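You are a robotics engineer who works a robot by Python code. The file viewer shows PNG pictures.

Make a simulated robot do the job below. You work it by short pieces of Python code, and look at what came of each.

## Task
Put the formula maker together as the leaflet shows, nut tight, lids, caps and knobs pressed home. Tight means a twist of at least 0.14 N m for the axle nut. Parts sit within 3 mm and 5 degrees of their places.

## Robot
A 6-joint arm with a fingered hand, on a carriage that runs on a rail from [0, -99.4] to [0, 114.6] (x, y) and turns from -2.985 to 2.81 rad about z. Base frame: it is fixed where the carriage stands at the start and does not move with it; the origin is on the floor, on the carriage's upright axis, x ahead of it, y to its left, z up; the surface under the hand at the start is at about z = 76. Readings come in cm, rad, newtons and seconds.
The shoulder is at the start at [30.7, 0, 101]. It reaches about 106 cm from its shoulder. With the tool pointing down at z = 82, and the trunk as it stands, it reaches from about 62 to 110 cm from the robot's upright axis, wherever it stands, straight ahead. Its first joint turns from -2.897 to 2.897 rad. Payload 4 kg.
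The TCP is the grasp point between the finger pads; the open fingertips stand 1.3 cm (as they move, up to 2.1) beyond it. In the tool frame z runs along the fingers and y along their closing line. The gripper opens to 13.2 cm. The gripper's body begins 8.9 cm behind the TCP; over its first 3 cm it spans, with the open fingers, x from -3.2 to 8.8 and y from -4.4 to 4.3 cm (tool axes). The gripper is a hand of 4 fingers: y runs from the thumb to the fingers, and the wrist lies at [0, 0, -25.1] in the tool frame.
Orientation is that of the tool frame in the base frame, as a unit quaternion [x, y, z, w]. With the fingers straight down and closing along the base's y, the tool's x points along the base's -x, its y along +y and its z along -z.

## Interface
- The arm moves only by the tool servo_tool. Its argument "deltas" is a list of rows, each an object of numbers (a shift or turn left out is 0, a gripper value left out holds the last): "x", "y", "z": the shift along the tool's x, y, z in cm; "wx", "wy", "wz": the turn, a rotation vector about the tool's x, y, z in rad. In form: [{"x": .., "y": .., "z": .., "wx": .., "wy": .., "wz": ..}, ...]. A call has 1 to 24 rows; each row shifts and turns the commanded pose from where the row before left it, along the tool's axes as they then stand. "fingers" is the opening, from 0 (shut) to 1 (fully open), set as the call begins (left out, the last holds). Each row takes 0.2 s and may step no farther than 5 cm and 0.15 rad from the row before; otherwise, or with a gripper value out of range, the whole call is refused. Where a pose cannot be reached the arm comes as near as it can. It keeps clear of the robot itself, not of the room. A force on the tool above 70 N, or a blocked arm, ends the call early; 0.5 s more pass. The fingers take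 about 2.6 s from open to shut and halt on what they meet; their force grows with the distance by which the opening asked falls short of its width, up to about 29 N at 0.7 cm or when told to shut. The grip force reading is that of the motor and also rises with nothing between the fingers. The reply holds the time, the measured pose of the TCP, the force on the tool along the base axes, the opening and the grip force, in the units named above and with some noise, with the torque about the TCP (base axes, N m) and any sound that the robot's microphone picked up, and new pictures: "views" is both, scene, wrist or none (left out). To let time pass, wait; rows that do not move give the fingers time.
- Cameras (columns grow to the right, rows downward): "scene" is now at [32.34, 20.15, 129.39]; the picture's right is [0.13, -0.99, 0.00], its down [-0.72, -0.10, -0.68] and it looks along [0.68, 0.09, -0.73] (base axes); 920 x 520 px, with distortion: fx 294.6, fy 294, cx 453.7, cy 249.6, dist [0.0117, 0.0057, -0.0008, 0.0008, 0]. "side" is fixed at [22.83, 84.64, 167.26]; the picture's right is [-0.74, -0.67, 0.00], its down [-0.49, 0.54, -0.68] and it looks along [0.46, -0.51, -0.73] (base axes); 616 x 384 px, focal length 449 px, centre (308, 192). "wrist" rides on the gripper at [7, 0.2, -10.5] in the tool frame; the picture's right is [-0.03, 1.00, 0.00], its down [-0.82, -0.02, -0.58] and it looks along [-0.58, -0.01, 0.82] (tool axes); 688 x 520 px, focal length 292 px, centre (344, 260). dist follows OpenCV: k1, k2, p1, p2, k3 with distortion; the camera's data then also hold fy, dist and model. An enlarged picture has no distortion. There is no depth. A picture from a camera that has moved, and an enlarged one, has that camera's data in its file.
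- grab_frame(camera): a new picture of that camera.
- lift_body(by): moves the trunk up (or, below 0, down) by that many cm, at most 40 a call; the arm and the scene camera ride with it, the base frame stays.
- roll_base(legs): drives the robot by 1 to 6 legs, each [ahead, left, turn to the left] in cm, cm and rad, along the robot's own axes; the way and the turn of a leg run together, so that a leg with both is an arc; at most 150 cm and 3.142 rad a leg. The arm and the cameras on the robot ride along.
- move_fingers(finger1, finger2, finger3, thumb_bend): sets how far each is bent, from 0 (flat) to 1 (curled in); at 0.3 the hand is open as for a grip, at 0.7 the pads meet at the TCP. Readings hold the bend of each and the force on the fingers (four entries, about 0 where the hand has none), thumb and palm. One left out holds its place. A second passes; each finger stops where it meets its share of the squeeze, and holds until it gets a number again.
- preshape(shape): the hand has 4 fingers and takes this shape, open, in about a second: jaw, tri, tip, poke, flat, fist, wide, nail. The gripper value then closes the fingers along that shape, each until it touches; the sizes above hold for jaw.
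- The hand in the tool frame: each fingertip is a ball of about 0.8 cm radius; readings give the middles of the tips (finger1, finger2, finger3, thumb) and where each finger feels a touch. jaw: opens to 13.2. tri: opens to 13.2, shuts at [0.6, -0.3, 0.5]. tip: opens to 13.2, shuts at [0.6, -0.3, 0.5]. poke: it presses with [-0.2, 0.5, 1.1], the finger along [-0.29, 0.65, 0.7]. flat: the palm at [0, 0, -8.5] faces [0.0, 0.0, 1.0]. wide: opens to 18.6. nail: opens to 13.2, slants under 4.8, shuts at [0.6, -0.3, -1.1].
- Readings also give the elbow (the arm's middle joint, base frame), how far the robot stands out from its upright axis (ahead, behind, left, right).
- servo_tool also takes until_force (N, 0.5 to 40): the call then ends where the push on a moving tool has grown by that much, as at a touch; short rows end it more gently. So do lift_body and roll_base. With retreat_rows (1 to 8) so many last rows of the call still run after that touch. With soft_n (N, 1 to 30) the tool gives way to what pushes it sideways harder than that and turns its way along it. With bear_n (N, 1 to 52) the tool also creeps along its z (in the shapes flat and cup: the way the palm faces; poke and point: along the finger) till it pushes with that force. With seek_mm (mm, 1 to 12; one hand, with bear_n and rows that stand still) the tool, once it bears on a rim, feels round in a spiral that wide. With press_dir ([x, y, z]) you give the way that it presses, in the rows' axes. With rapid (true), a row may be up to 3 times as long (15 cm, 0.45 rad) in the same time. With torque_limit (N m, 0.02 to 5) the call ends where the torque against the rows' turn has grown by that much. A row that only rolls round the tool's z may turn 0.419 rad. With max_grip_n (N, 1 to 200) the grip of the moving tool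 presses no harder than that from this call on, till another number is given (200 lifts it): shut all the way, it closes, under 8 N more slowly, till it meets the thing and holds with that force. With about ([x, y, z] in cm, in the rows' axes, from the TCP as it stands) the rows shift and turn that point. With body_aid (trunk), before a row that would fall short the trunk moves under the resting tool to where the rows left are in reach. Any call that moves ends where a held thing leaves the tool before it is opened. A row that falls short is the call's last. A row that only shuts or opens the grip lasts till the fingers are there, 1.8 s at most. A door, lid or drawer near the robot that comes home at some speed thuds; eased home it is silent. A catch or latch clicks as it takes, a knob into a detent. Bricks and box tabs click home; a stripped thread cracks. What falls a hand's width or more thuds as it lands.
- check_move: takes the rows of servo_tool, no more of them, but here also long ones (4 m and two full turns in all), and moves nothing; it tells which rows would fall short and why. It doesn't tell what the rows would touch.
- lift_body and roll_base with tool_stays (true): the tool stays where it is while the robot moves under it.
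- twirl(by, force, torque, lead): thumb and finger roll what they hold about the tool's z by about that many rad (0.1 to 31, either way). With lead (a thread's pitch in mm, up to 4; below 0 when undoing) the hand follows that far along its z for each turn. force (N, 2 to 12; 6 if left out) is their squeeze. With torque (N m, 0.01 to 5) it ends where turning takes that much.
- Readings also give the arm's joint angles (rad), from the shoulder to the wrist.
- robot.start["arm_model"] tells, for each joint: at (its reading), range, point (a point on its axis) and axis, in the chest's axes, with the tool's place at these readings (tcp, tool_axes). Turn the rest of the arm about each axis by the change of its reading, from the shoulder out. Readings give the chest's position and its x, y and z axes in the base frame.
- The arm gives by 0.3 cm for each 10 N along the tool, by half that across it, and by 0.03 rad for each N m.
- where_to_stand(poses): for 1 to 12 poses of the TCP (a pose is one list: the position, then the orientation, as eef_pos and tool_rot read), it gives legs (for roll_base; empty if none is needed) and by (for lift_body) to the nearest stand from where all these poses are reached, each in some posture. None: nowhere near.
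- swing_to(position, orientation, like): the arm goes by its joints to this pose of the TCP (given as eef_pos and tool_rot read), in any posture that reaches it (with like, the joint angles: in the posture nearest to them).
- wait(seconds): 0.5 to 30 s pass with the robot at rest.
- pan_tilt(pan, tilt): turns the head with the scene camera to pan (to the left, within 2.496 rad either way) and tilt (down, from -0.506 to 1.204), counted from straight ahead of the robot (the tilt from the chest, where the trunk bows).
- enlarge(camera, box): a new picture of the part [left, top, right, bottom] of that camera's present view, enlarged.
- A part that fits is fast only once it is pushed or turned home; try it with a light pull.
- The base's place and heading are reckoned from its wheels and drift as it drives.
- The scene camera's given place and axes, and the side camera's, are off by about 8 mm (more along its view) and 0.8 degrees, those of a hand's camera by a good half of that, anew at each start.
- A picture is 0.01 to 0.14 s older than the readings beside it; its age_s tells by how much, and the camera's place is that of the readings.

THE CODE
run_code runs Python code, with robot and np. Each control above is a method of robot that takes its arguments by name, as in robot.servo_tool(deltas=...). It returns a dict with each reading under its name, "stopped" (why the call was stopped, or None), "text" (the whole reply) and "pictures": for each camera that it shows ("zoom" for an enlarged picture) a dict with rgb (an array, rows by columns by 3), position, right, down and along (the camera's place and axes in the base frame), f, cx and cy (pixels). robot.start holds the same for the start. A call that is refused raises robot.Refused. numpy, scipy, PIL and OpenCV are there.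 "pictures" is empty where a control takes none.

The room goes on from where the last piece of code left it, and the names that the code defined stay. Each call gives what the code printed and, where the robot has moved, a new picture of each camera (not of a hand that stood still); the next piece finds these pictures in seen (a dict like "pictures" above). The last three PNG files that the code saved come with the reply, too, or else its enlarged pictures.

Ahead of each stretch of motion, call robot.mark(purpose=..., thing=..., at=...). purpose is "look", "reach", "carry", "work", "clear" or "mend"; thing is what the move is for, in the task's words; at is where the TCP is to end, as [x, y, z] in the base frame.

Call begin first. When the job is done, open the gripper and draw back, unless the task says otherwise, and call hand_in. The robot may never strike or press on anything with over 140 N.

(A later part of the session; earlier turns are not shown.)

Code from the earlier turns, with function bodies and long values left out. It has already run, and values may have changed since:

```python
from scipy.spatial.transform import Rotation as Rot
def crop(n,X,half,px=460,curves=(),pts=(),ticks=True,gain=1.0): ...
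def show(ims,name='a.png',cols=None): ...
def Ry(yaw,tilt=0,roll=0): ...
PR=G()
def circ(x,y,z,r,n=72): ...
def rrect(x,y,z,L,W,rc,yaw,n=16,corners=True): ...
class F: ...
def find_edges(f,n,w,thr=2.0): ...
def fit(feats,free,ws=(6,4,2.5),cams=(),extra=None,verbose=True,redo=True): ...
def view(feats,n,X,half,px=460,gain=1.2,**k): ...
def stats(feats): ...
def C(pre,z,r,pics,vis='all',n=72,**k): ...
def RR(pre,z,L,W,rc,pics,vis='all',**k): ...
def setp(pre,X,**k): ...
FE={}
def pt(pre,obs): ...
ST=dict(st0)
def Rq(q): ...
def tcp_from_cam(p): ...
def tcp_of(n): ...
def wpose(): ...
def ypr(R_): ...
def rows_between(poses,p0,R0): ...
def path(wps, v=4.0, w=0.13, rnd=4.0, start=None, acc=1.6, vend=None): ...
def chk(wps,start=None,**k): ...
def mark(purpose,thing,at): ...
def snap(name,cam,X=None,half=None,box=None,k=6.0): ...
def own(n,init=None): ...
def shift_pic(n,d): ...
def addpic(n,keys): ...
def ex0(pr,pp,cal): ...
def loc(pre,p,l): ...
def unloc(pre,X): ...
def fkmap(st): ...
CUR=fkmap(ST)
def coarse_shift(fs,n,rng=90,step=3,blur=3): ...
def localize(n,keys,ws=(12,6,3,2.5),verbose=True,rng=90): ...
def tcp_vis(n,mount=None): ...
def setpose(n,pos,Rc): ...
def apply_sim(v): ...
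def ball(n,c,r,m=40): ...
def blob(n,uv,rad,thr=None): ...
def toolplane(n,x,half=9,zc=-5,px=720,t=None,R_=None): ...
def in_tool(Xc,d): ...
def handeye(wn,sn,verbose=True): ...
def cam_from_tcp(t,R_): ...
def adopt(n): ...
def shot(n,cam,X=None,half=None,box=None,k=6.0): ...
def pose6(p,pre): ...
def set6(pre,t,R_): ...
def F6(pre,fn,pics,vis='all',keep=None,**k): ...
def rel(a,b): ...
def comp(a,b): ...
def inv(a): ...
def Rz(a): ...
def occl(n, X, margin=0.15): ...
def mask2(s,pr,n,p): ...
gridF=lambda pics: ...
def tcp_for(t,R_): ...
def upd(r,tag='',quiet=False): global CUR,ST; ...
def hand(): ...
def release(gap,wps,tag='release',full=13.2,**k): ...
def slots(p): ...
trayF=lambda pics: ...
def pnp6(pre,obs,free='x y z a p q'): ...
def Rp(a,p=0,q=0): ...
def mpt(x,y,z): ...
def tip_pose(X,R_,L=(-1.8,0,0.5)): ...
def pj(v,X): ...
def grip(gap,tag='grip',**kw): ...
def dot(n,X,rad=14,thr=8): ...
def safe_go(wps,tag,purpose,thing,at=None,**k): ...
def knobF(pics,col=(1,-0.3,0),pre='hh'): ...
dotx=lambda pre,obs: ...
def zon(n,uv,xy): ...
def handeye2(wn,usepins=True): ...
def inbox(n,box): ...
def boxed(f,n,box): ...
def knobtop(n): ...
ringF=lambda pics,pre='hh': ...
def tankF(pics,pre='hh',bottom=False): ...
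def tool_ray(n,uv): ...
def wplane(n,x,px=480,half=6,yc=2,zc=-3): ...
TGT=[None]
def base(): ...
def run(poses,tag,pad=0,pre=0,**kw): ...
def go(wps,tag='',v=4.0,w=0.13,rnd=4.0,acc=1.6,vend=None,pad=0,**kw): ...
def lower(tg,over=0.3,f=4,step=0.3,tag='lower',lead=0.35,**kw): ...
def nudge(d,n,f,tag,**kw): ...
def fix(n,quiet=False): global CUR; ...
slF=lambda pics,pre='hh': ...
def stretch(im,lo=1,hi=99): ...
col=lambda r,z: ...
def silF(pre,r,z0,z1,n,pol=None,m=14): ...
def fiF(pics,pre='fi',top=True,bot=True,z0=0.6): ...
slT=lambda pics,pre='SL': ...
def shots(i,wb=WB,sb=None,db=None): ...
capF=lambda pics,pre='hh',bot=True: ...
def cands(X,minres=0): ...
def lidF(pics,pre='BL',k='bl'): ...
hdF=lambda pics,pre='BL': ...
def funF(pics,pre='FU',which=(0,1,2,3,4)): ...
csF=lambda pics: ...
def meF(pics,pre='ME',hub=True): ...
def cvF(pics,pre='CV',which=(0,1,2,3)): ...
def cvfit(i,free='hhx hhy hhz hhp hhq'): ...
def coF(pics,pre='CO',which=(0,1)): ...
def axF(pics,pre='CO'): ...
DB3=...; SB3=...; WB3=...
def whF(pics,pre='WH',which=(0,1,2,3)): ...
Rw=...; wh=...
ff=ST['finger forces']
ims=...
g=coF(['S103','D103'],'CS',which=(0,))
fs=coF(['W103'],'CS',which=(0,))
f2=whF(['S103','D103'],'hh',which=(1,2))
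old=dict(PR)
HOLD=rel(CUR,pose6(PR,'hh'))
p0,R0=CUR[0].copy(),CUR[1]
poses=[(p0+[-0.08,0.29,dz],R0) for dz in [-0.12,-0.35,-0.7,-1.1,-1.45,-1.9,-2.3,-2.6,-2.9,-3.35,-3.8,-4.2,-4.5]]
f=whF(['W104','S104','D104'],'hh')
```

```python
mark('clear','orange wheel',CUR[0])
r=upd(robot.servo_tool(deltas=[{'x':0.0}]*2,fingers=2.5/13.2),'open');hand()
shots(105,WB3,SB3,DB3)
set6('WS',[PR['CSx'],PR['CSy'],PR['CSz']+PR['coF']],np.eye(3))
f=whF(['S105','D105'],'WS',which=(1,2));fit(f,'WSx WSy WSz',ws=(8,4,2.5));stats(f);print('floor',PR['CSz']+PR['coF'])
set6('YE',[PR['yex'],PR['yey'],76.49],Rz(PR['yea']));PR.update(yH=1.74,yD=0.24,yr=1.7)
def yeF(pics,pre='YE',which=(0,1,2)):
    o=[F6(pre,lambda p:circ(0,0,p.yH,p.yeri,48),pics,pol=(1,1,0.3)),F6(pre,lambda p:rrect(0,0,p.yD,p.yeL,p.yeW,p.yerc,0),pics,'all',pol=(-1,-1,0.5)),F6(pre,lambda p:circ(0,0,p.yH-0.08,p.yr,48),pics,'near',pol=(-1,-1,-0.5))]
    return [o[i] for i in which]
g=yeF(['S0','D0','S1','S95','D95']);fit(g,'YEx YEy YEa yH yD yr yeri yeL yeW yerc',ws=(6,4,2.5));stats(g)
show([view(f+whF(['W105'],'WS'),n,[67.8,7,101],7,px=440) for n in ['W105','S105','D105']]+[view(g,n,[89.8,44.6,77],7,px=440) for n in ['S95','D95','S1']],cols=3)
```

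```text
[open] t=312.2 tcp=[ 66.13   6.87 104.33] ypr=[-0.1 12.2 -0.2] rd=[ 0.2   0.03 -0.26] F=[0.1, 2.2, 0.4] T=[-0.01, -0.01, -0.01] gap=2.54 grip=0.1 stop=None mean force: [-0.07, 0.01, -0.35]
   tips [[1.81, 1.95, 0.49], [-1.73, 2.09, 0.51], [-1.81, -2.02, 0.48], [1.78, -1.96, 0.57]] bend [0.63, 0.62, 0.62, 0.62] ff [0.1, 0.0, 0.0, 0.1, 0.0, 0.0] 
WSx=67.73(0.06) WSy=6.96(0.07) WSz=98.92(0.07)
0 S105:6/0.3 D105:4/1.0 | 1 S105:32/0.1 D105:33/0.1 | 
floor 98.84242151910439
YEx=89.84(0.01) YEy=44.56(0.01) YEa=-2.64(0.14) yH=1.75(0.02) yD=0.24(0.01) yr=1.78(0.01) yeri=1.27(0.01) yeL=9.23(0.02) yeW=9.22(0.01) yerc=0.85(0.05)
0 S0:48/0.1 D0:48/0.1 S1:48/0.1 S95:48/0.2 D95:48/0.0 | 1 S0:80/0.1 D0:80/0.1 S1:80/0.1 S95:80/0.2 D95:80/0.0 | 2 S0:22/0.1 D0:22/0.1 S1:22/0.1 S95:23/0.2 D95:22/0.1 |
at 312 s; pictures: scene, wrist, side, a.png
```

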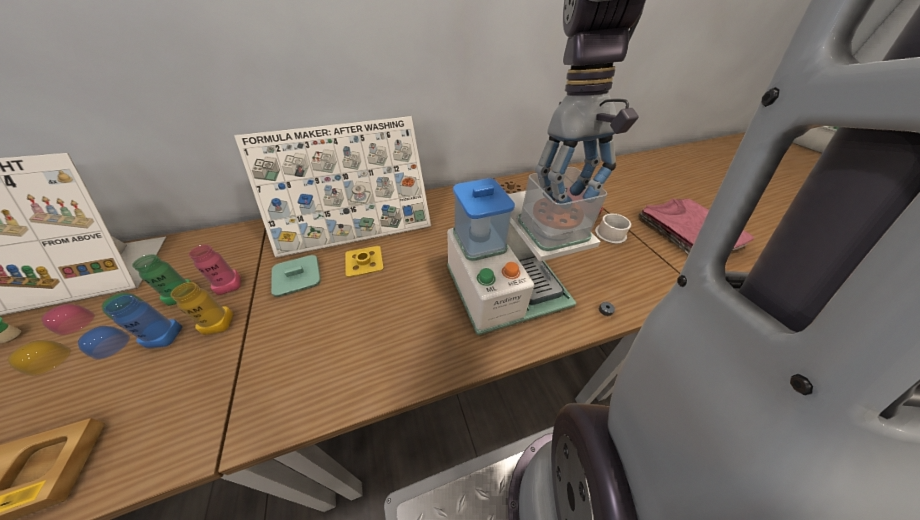

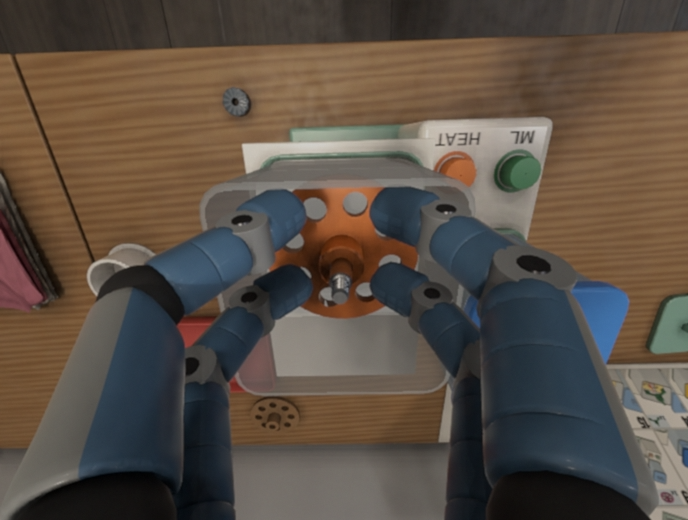

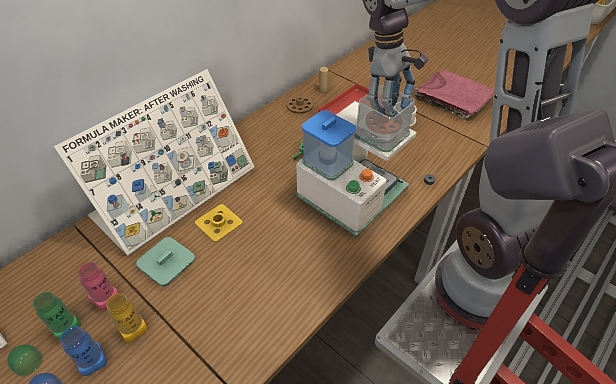

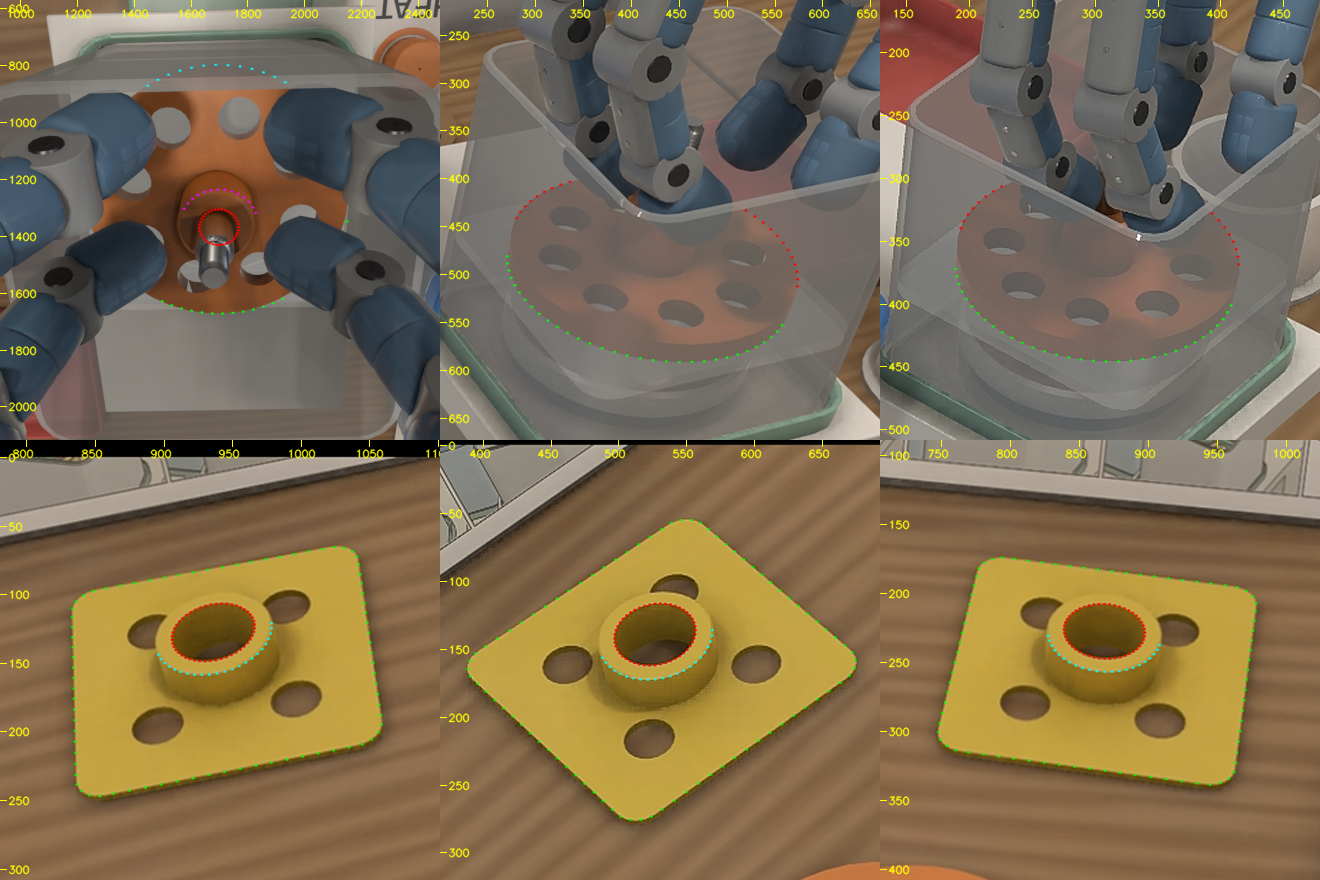

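```python
Rye=Ry(PR['YEa']);ye=np.array([PR['YEx'],PR['YEy']]);p0=CUR[0].copy()
wps=[([p0[0]+0.3,p0[1],109.5],Rw),([76,31,108],Ry(-1,6)),([ye[0],ye[1],95],Rye),([ye[0],ye[1],82],Rye)]
r=safe_go(wps,'to plate','reach','yellow plate',at=[ye[0],ye[1],78.35],rnd=[2.5,10,6])
if r:
    shots(106,[120,60,570,460])
    FE['YE']=yeF([]);fw=localize('W106',['YE'],ws=(10,5,3),rng=40);fix('W106')
    t=np.array([ye[0],ye[1],78.33])
    r=go([(t+[0,0,1.7],Rye),(t,Rye)],'down',v=1.5,acc=0.8,vend=0.4,rnd=1,fingers=3.2/13.2)
    shots(107,[120,60,570,460])
    fw2=localize('W107',['YE'],ws=(10,5,3),rng=30);fix('W107');hand()
    print('plate in tool',np.round(rel(CUR,pose6(PR,'YE'))[0],2))
    show([view(fw,'W106',[ye[0],ye[1],77],7,px=600),view(fw2,'W107',[ye[0],ye[1],77],7,px=600)])
```

```text
rows 19 margin 0.63
[to plate] t=316.5 tcp=[89.8  44.68 82.07] ypr=[-2.5 -0.2  0.1] rd=[ 0.24  0.13 -0.26] F=[0.6, -0.4, 0.2] T=[0.01, 0.03, 0.01] gap=2.54 grip=0.1 stop=None 
   err [-0.04  0.12  0.07]
coarse 2.130993016896679 -19 -13

W106 [ 0.166  0.128 -0.011  0.001  0.     0.001] [0.022 0.019 0.01  0.001 0.001 0.001]
0 W106:48/0.7 | 1 W106:45/0.2 | 2 W106:12/1.6 | 
fix W106 tcp [89.9  44.84 82.15] [-2.5 -0.2  0.2] cor [-0.01  0.04  0.39] [ 1.  -2.4  0.1]
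[down] t=318.1 tcp=[89.73 44.64 78.4 ] ypr=[-2.5 -0.3  0.2] rd=[ 0.05 -0.07 -0.44] F=[-0.2, 0.2, 0.9] T=[0.0, -0.01, -0.03] gap=3.24 grip=0.0 stop=None 
   err [-0.11  0.09  0.07]
coarse 2.08308230327171 -3 15

W107 [ 0.006 -0.103  0.039  0.001  0.     0.   ] [0.018 0.013 0.007 0.001 0.001 0.001]
0 W107:48/0.9 | 1 W107:42/0.3 | 2 W107:12/1.8 | 
fix W107 tcp [89.65 44.66 78.3 ] [-2.5 -0.2  0.2] cor [-0.08  0.06  0.29] [ 1.3 -1.  -0. ]
   tips [[1.79, 2.39, 0.6], [-1.74, 2.48, 0.51], [-1.79, -2.44, 0.5], [1.8, -2.39, 0.49]] bend [0.6, 0.61, 0.61, 0.6] ff [0.1, 0.1, 0.0, 0.0, 0.0, 0.0] 
plate in tool [-0.18 -0.1   1.81]
at 318 s; pictures: scene, wrist, side, a.png
```

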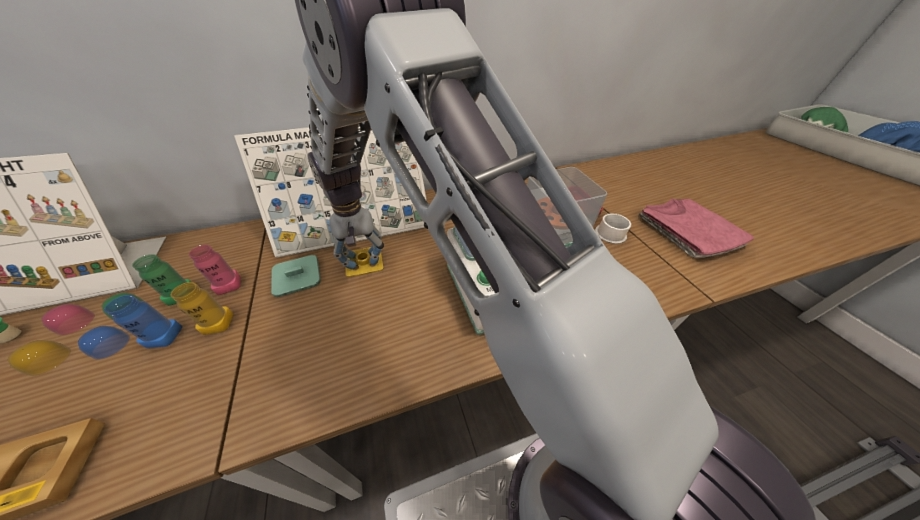

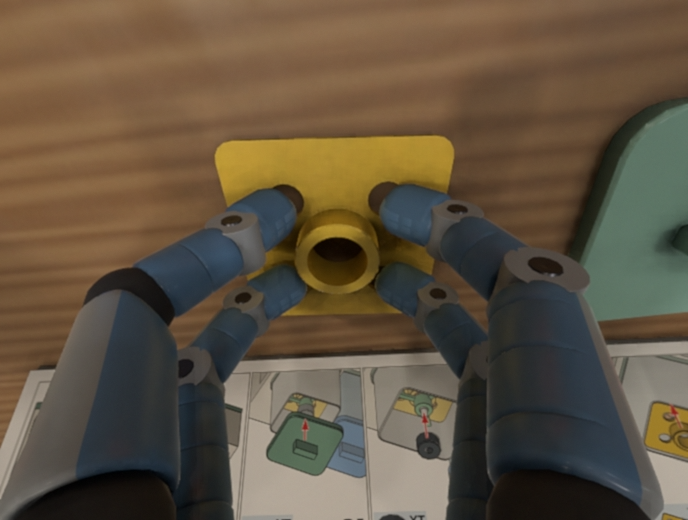

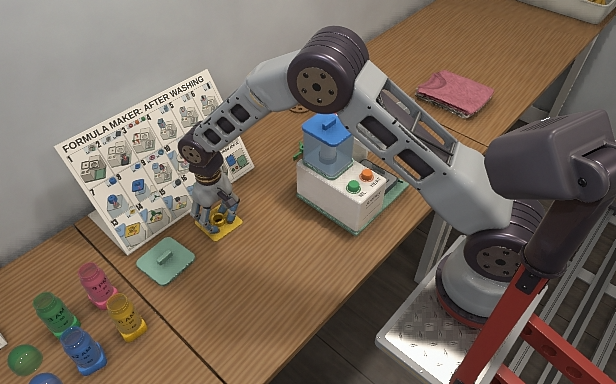

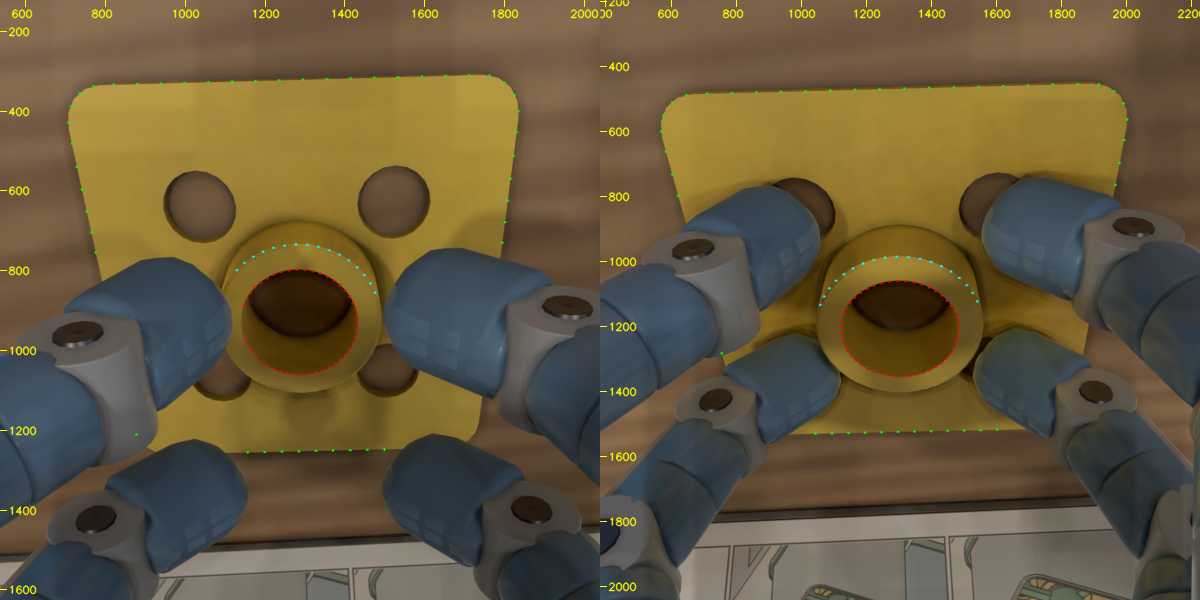

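```python
TGT[0]=None
r=upd(robot.servo_tool(deltas=[{'x':-0.16,'y':-0.09}]+[{'x':0.0}]*5,fingers=1.15/13.2,max_grip_n=10),'grip');hand()
shots(108,[120,60,570,460])
set6('hh',*pose6(PR,'YE'));f=yeF(['W108'],'hh');fit(f,'hhx hhy hha',ws=(16,8,3));stats(f)
HOLD=rel(CUR,pose6(PR,'hh'));print(np.round(HOLD[0],2))
ff=ST['finger forces'];ims=[view(f,'W108',[ye[0],ye[1],77],7,px=440)]
if min(ff[0],ff[1],ff[2],ff[4])>3:
    AX=np.array([67.8,6.9])
    tg=tcp_for([AX[0],AX[1],105.9],Rz(PR['CSa']));print(tg[0],ypr(tg[1]));p0=CUR[0].copy()
    wps=[(p0+[-0.5,0,12],Rye),([75,32,110],tg[1]),(tg[0]+[0,0,2.6],tg[1]),tg]
    r=safe_go(wps,'carry','carry','yellow plate',at=[AX[0],AX[1],103.15],rnd=[6,10,2.5])
    if r:
        hand();shots(109,WB3,SB3,DB3)
        set6('hh',*comp(CUR,HOLD));print(np.round(pose6(PR,'hh')[0],2))
        f=yeF(['W109','S109','D109'],'hh')+coF(['W109','S109','D109'],'CS',which=(0,))
        ims+=[view(f,n,[67.8,7,105],8,px=440) for n in ['W109','S109','D109']]
show(ims,cols=2)
```

```text
[grip] t=319.3 tcp=[89.85 44.61 78.31] ypr=[-2.5 -0.2  0.3] rd=[ 0.22 -0.04 -0.41] F=[-0.1, -0.3, 0.2] T=[-0.01, -0.01, 0.01] gap=1.62 grip=9.7 stop=None mean force: [0.29, -0.04, 0.03]
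   tips [[1.82, 1.41, 0.39], [-1.86, 1.38, 0.45], [-1.8, -1.42, 0.37], [1.86, -1.38, 0.39]] bend [0.67, 0.67, 0.67, 0.65] ff [7.4, 7.4, 7.0, 0.0, 6.7, 0.0] [[1.49, 1.01, 0.33], [-1.41, 0.97, 0.42], [-1.49, -1.01, 0.44], [1.51, -0.92, 0.45]]
hhx=89.82(0.00) hhy=44.63(0.01) hha=-2.73(0.13)
0 W108:19/1.2 | 1 W108:15/1.1 | 2 W108:7/0.6 | 
[0.04 0.01 1.82]
[ 67.838   6.884 107.716] [ 0.085 -0.198  0.257]
rows 20 margin 0.59
[carry] t=323.7 tcp=[ 67.87   6.92 107.82] ypr=[-0.  -0.1  0.2] rd=[ 0.19 -0.13 -0.17] F=[-0.5, 0.3, -0.5] T=[-0.01, 0.02, -0.03] gap=1.57 grip=9.3 stop=None 
   err [0.03 0.04 0.1 ]
   tips [[1.82, 1.41, 0.39], [-1.75, 1.35, 0.37], [-1.8, -1.42, 0.37], [1.88, -1.35, 0.36]] bend [0.67, 0.67, 0.67, 0.66] ff [8.0, 8.5, 8.2, 0.0, 7.3, 0.0] [[1.51, 1.06, 0.4], [-1.53, 0.96, 0.36], [-1.51, -0.98, 0.45], [1.51, -0.95, 0.43]]
[ 67.83   6.94 106.  ]
at 324 s; pictures: scene, wrist, side, a.png
```

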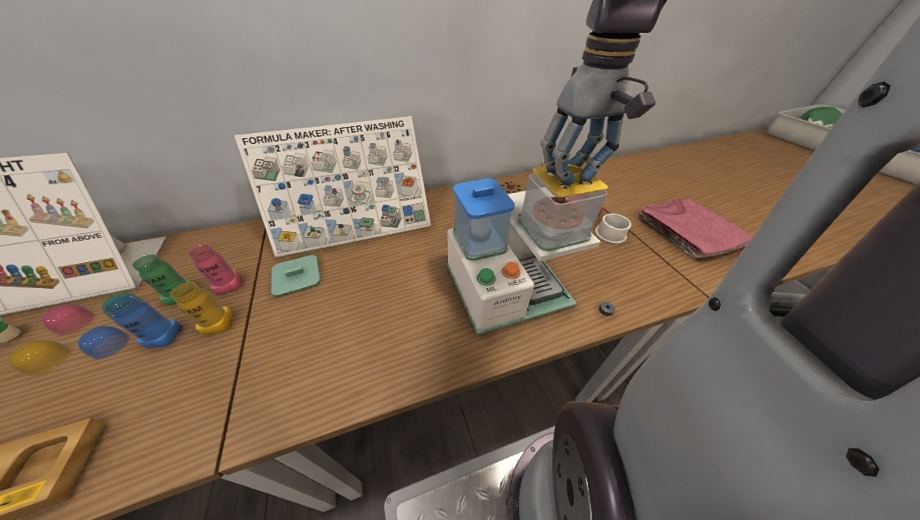

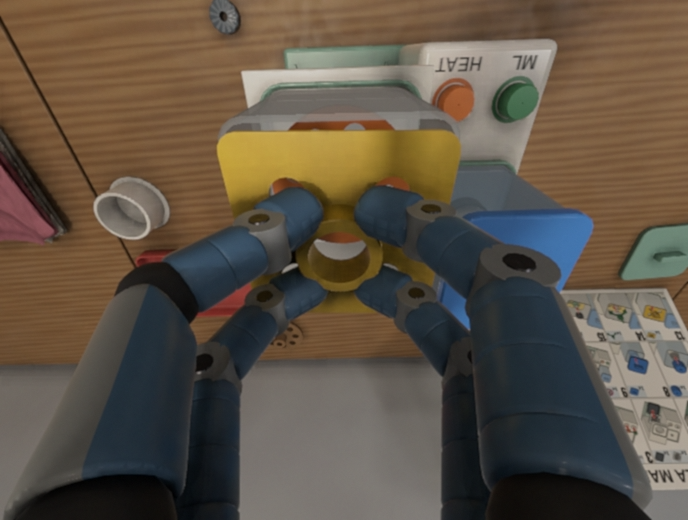

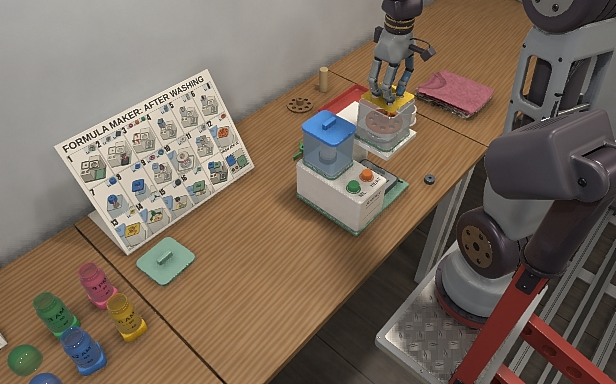

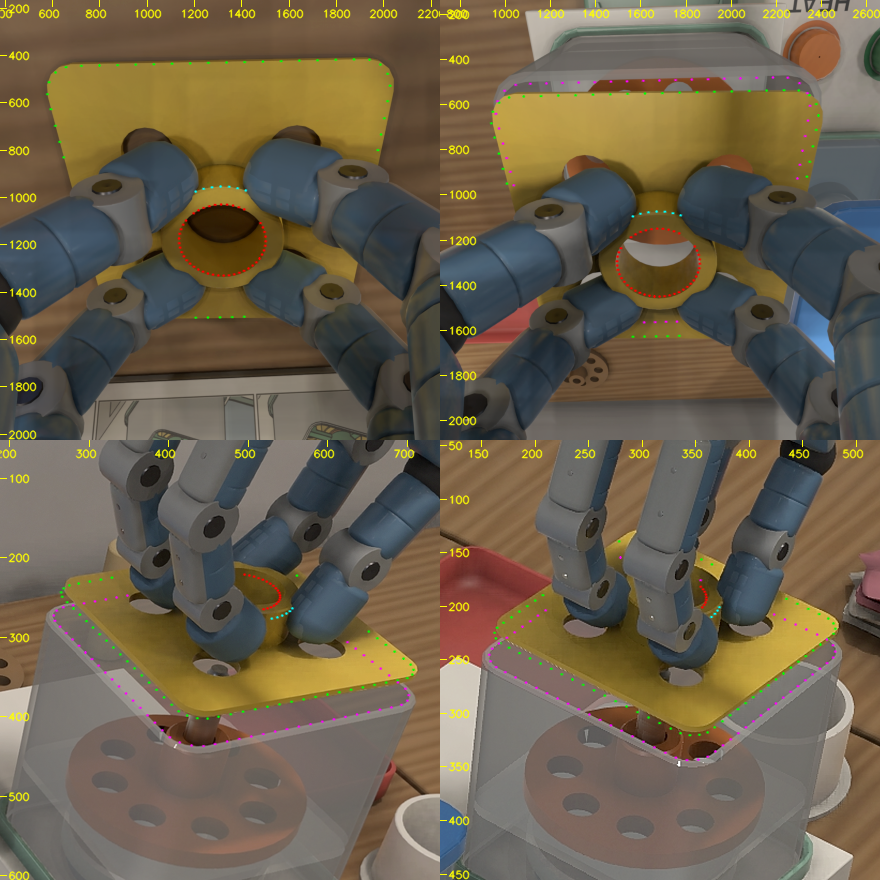

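```python
g=coF(['S109','D109'],'CS',which=(0,))
for g_ in g: g_.keep=lambda X:(X[:,0]<64)|(X[:,1]>11)
fit(g,'CSx CSy CSa',ws=(5,3));stats(g)
fs=coF(['W109'],'CS',which=(0,));fs[0].keep=lambda X:X[:,0]<63.4
f=yeF(['S109','D109','W109'],'hh',which=(1,))+yeF(['W109'],'hh',which=(0,2));f[0].pol=(-0.5,-0.5,1)
fit(f,'hhx hhy hhz hha hhp hhq',ws=(25,12,6));stats(f)
fit(f+fs,'hhx hhy hhz hha hhp hhq',ws=(12,6,3),cams=('W109',));stats(f+fs)
show([view(f+fs+g,n,[67.8,7,105.5],7.5,px=660) for n in ['W109','S109','D109']],cols=2)
```

```text
CSx=67.84(0.01) CSy=6.87(0.02) CSa=-0.16(0.26)
0 S109:38/0.1 D109:43/0.2 | 
hhx=67.80(0.00) hhy=6.95(0.00) hhz=106.15(0.01) hha=-1.22(0.11) hhp=-0.57(0.15) hhq=0.65(0.14)
0 S109:53/2.4 D109:55/0.5 W109:38/0.9 | 1 W109:35/0.6 | 2 W109:7/0.6 | 
hhx=67.88(0.01) hhy=6.80(0.03) hhz=105.97(0.02) hha=-0.98(0.11) hhp=-0.43(0.17) hhq=0.89(0.17)
W109 [-0.153 -0.034  0.178 -0.    -0.    -0.   ] [0.034 0.019 0.023 0.001 0.001 0.001]
0 S109:42/0.5 D109:49/0.6 W109:35/0.4 | 1 W109:30/0.2 | 2 W109:5/1.6 | 3 W109:12/0.1 |
at 324 s; pictures: a.png
```

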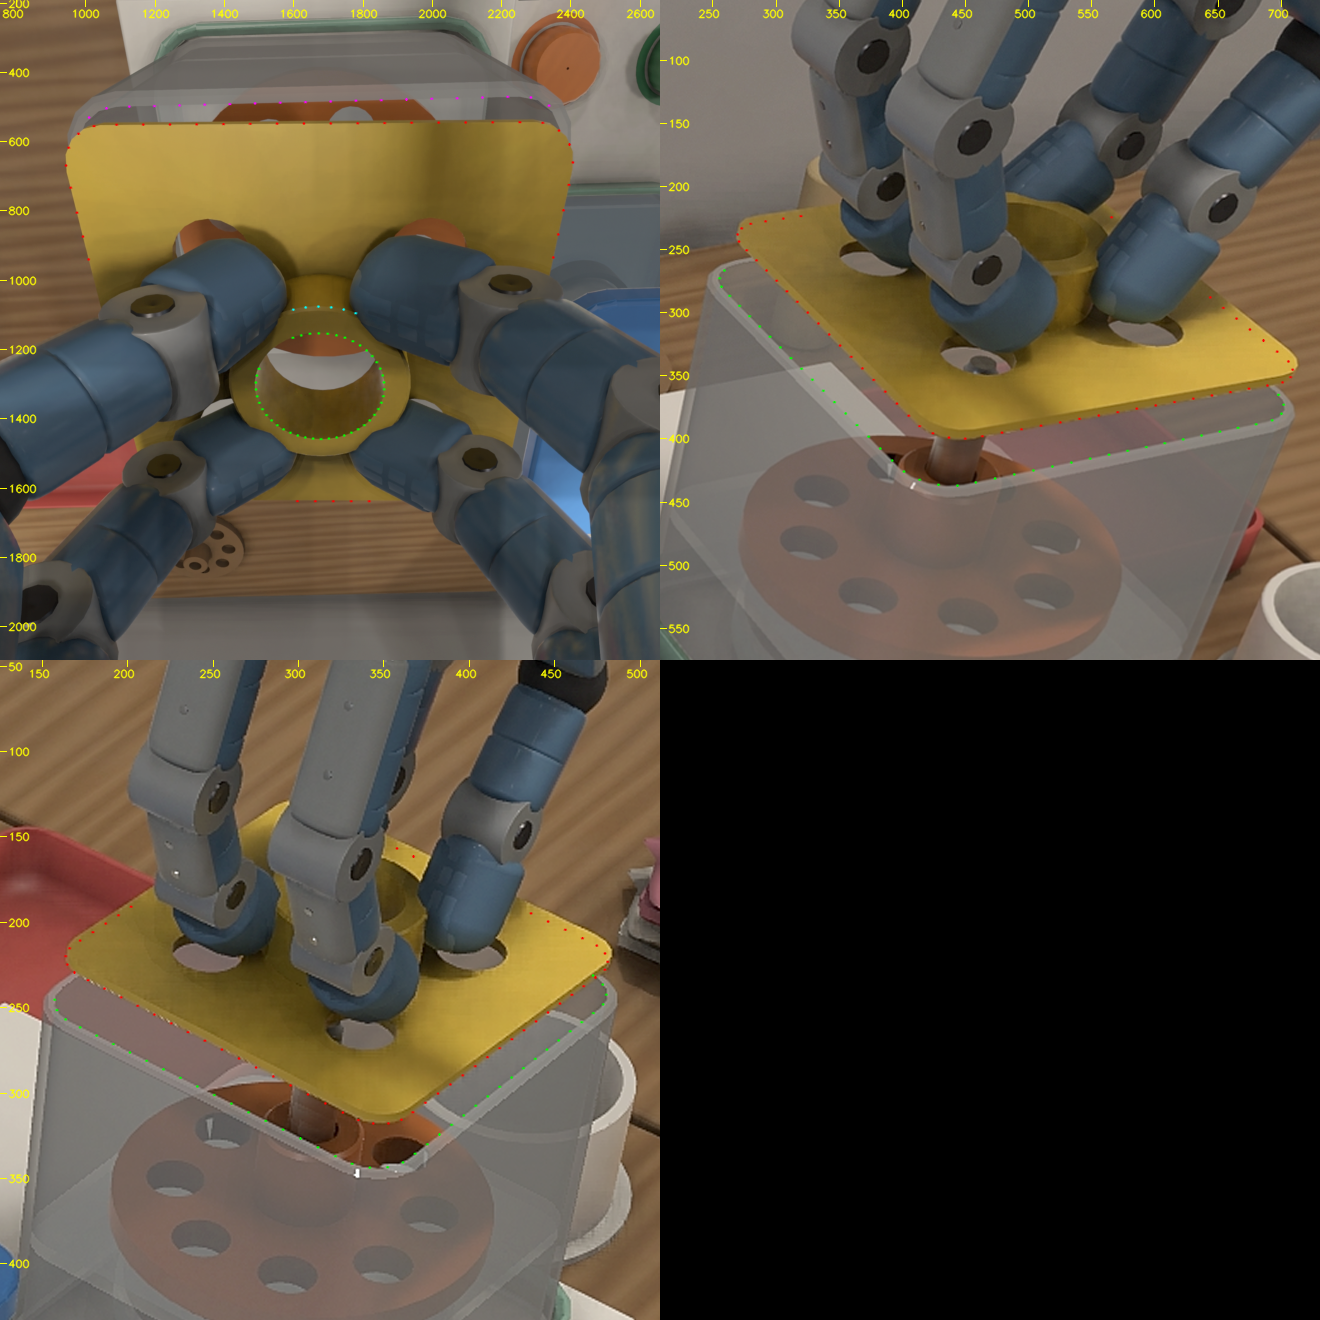

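```python
def yeS(pics,pre='hh'):
    return [F6(pre,lambda p:rrect(0,0,p.yD,p.yeL,p.yeW,p.yerc,0),pics,'far',pol=(-0.5,-0.5,1)),F6(pre,lambda p:rrect(0,0,0,p.yeL,p.yeW,p.yerc,0),pics,'near',pol=(-0.3,-0.3,1))]
PR['hhz']+=0.15
f=yeS(['S109','D109','W109'])+yeF(['W109'],'hh',which=(0,2))
fit(f+fs,'hhx hhy hhz hha hhp hhq',ws=(12,6,3),cams=('W109',));stats(f+fs);fix('W109')
show([view(f+fs+g,n,[67.8,7,105.5],7,px=660) for n in ['S109','D109']],cols=2)
```

```text
hhx=67.84(0.01) hhy=6.81(0.02) hhz=106.21(0.01) hha=-0.93(0.11) hhp=-0.17(0.10) hhq=1.04(0.13)
W109 [-0.142  0.074 -0.047 -0.     0.    -0.   ] [0.025 0.018 0.014 0.001 0.001 0.001]
0 S109:13/0.5 D109:16/0.1 W109:19/0.3 | 1 S109:39/0.2 D109:39/0.8 W109:13/0.2 | 2 W109:34/0.7 | 3 W109:6/2.9 | 4 W109:14/0.2 | 
fix W109 tcp [ 67.9    6.78 107.9 ] [-0.  -0.1  0.2] cor [-0.05 -0.09  0.37] [ 1.5 -1.2  0.1]
at 324 s; pictures: a.png
```

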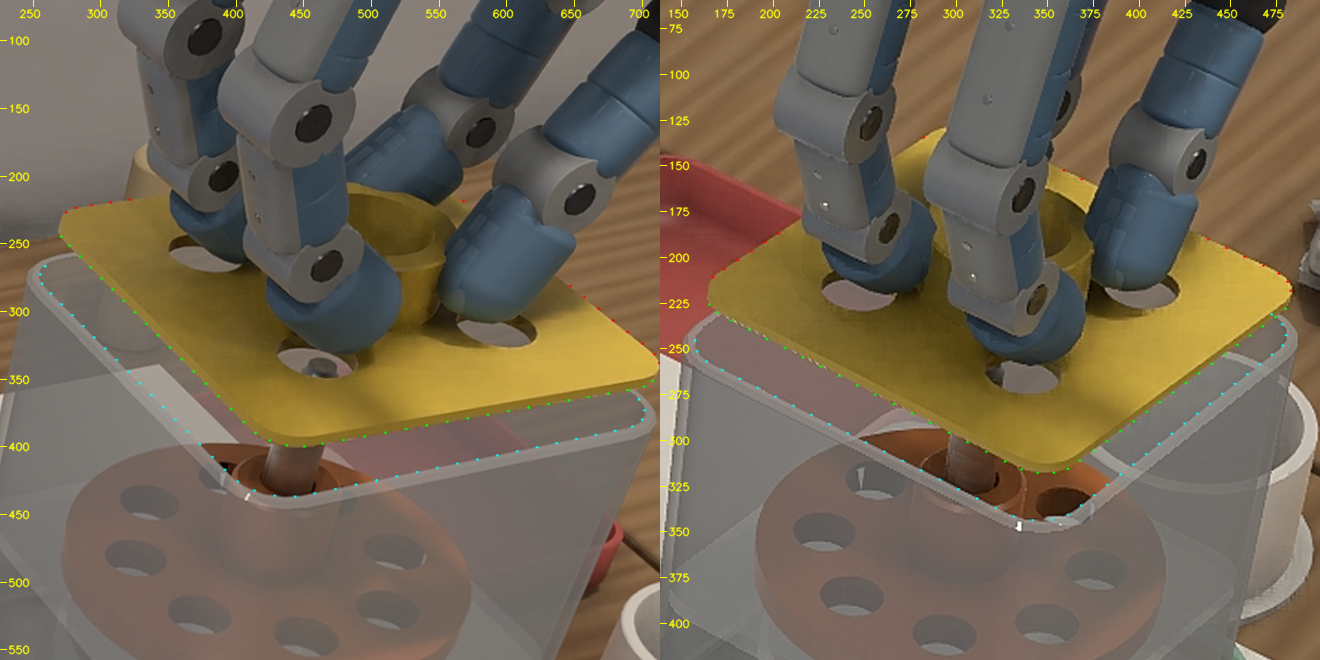

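```python
HOLD=rel(CUR,pose6(PR,'hh'))
tg=tcp_for([67.83,6.88,101.4],Rot.from_euler('ZYX',[-0.15,-0.05,0.15],degrees=True).as_matrix());print(tg[0],ypr(tg[1]))
TGT[0]=None;p0=CUR[0].copy()
poses=[(np.array([tg[0][0],tg[0][1],z]),tg[1]) for z in np.r_[p0[2]-0.15,p0[2]-0.4,p0[2]-0.7,p0[2]-1.0,p0[2]-1.3,np.linspace(p0[2]-1.8,tg[0][2]+0.5,6),tg[0][2]+0.25,tg[0][2]]]
r=run(poses,'in',until_force=3);hand()
shots(110,WB3,SB3,DB3)
set6('hh',*comp(CUR,HOLD));print(np.round(pose6(PR,'hh')[0],2))
f=yeS(['W110','S110','D110'])
show([view(f,n,[67.8,7,103],7,px=440) for n in ['W110','S110','D110']])
```

```text
[ 67.899   6.875 103.087] [ 0.761 -0.003 -0.723]
[in] t=326.9 tcp=[ 67.98   6.99 103.19] ypr=[ 0.5  0.2 -0.8] rd=[ 0.2   0.05 -0.37] F=[0.2, -0.1, -0.2] T=[0.0, -0.01, 0.03] gap=1.62 grip=9.8 stop=None 
   err [0.09 0.11 0.1 ]
   tips [[1.82, 1.41, 0.39], [-1.85, 1.47, 0.37], [-1.82, -1.27, 0.42], [1.88, -1.35, 0.36]] bend [0.67, 0.67, 0.67, 0.66] ff [8.3, 8.5, 8.3, 0.0, 8.5, 0.0] [[1.49, 1.02, 0.41], [-1.53, 0.99, 0.38], [-1.59, -1.04, 0.44], [1.45, -0.93, 0.46]]
[ 67.91   6.99 101.5 ]
at 327 s; pictures: scene, wrist, side, a.png
```

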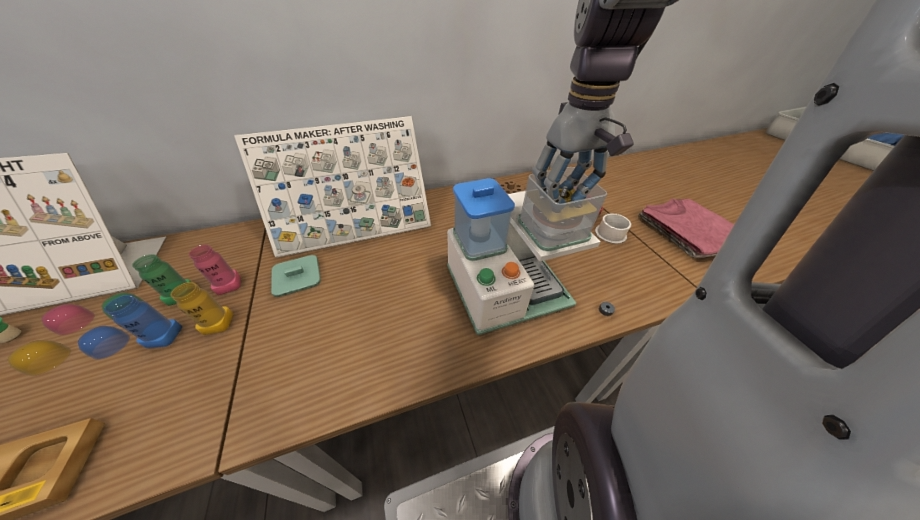

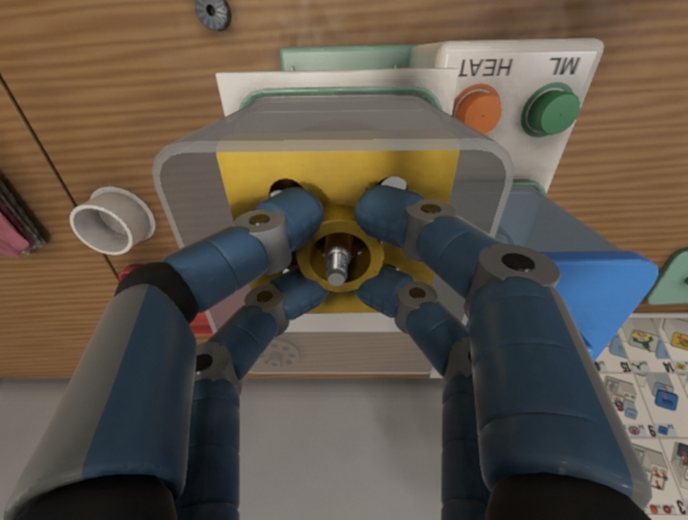

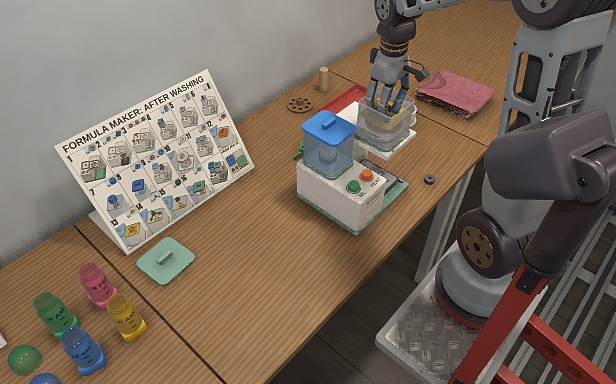

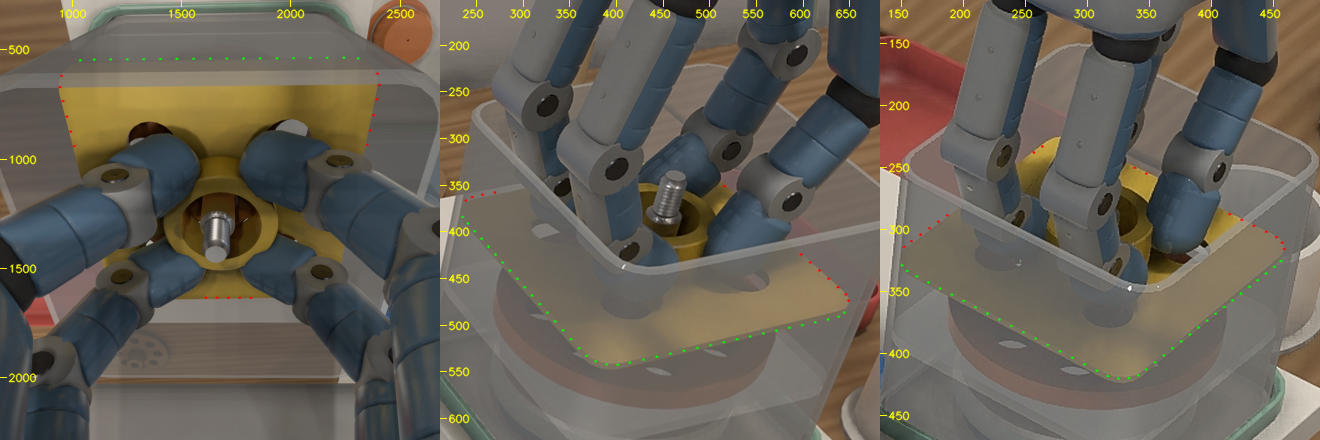

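```python
f=yeS(['S110','D110'])+yeF(['W110'],'hh',which=(0,))
g=coF(['S110','D110','W110'],'CS',which=(0,))
fit(g,'CSx CSy CSa',ws=(8,5,3),cams=('W110',));stats(g);fix('W110')
fit(f,'hhx hhy hhz hha',ws=(8,5,3));stats(f)
cs_=[circ(PR['CSx'],PR['CSy'],101.65,1.2,36)[0],circ(PR['hhx'],PR['hhy'],PR['hhz']+0.2,1.27,36)[0]]
show([stretch(crop('W110',[67.8,6.9,102.5],2.2,px=660,gain=1.8)),stretch(crop('W110',[67.8,6.9,102.5],2.2,px=660,gain=1.8,curves=cs_))])
```

```text
CSx=67.84(0.01) CSy=6.90(0.01) CSa=-0.19(0.10)
W110 [-0.008 -0.026  0.089  0.001 -0.    -0.   ] [0.021 0.014 0.009 0.001 0.001 0.001]
0 S110:45/0.1 D110:55/0.2 W110:35/0.3 | 
fix W110 tcp [ 68.01   6.98 103.1 ] [ 0.5  0.2 -0.8] cor [-0.03 -0.1   0.28] [ 1.4 -0.3  0.1]
hhx=67.88(0.01) hhy=7.01(0.00) hhz=101.48(0.02) hha=1.00(0.32)
0 S110:8/0.4 D110:17/0.7 | 1 S110:15/0.5 D110:28/0.8 | 2 W110:38/0.9 |
at 327 s; pictures: a.png
```

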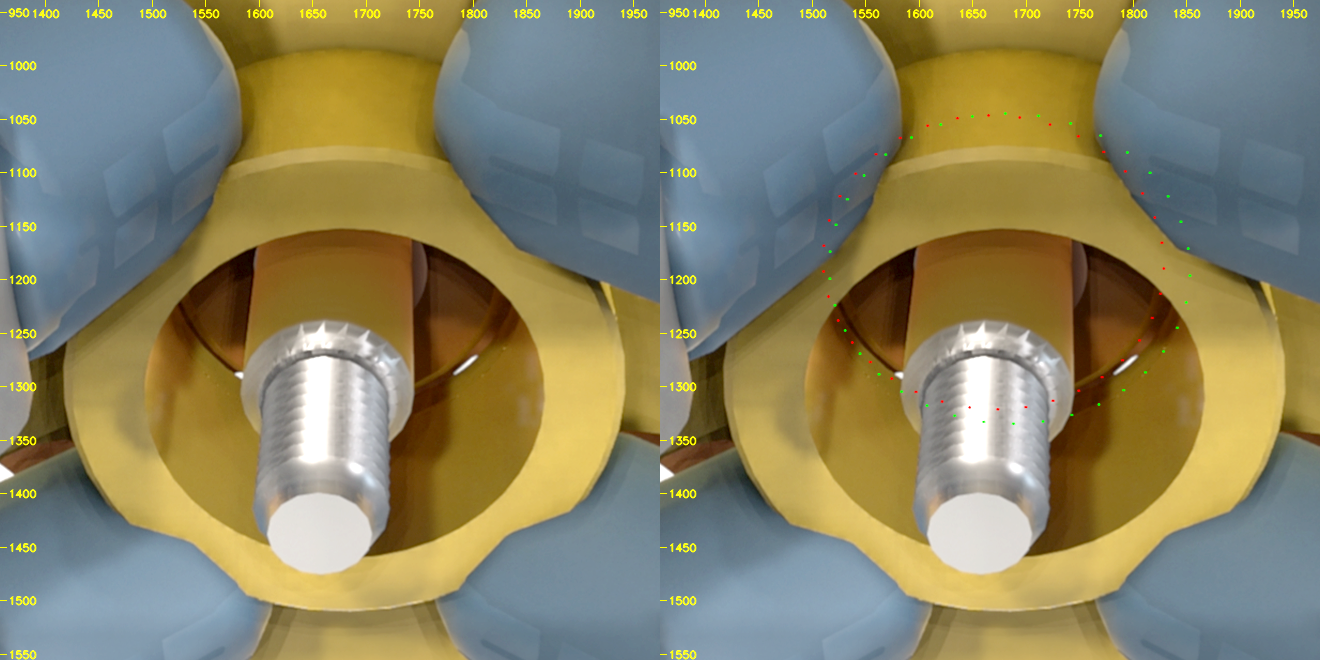

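```python
TGT[0]=None
r=nudge([-0.04,-0.1,-0.14],2,3,'centre')
mark('clear','yellow plate',CUR[0])
r=upd(robot.servo_tool(deltas=[{'x':0.0}]*2,fingers=2.05/13.2),'open');TGT[0]=None;hand()
shots(111,WB3,SB3,DB3)
set6('YS',[PR['CSx'],PR['CSy'],99.68],Rz(0))
f=yeS(['S111','D111'],'YS')+yeF(['W111'],'YS',which=(0,))
show([view(f,n,[67.8,7,101.5],7,px=440) for n in ['W111','S111','D111']])
```

```text
[centre] t=327.8 tcp=[ 67.96   6.9  102.95] ypr=[ 0.5  0.3 -0.8] rd=[ 0.21  0.06 -0.27] F=[1.0, 0.7, 0.0] T=[0.0, 0.0, -0.01] gap=1.62 grip=10.0 stop=None 
   err [-0.    0.03 -0.01]
[open] t=329.2 tcp=[ 67.95   6.87 102.95] ypr=[ 0.6  0.3 -0.8] rd=[ 0.24  0.1  -0.27] F=[-0.1, -0.3, -0.1] T=[-0.02, -0.01, -0.02] gap=2.07 grip=6.5 stop=None mean force: [-0.25, -0.22, 0.04]
   tips [[1.78, 1.53, 0.39], [-1.79, 1.66, 0.46], [-1.79, -1.7, 0.34], [1.75, -1.49, 0.39]] bend [0.66, 0.66, 0.66, 0.64] ff [1.5, 1.5, 1.5, 0.0, 1.6, 0.0] [[1.42, 1.08, 0.44], [-1.42, 1.03, 0.44], [-1.35, -1.06, 0.39], [1.38, -1.13, 0.44]]
at 329 s; pictures: scene, wrist, side, a.png
```

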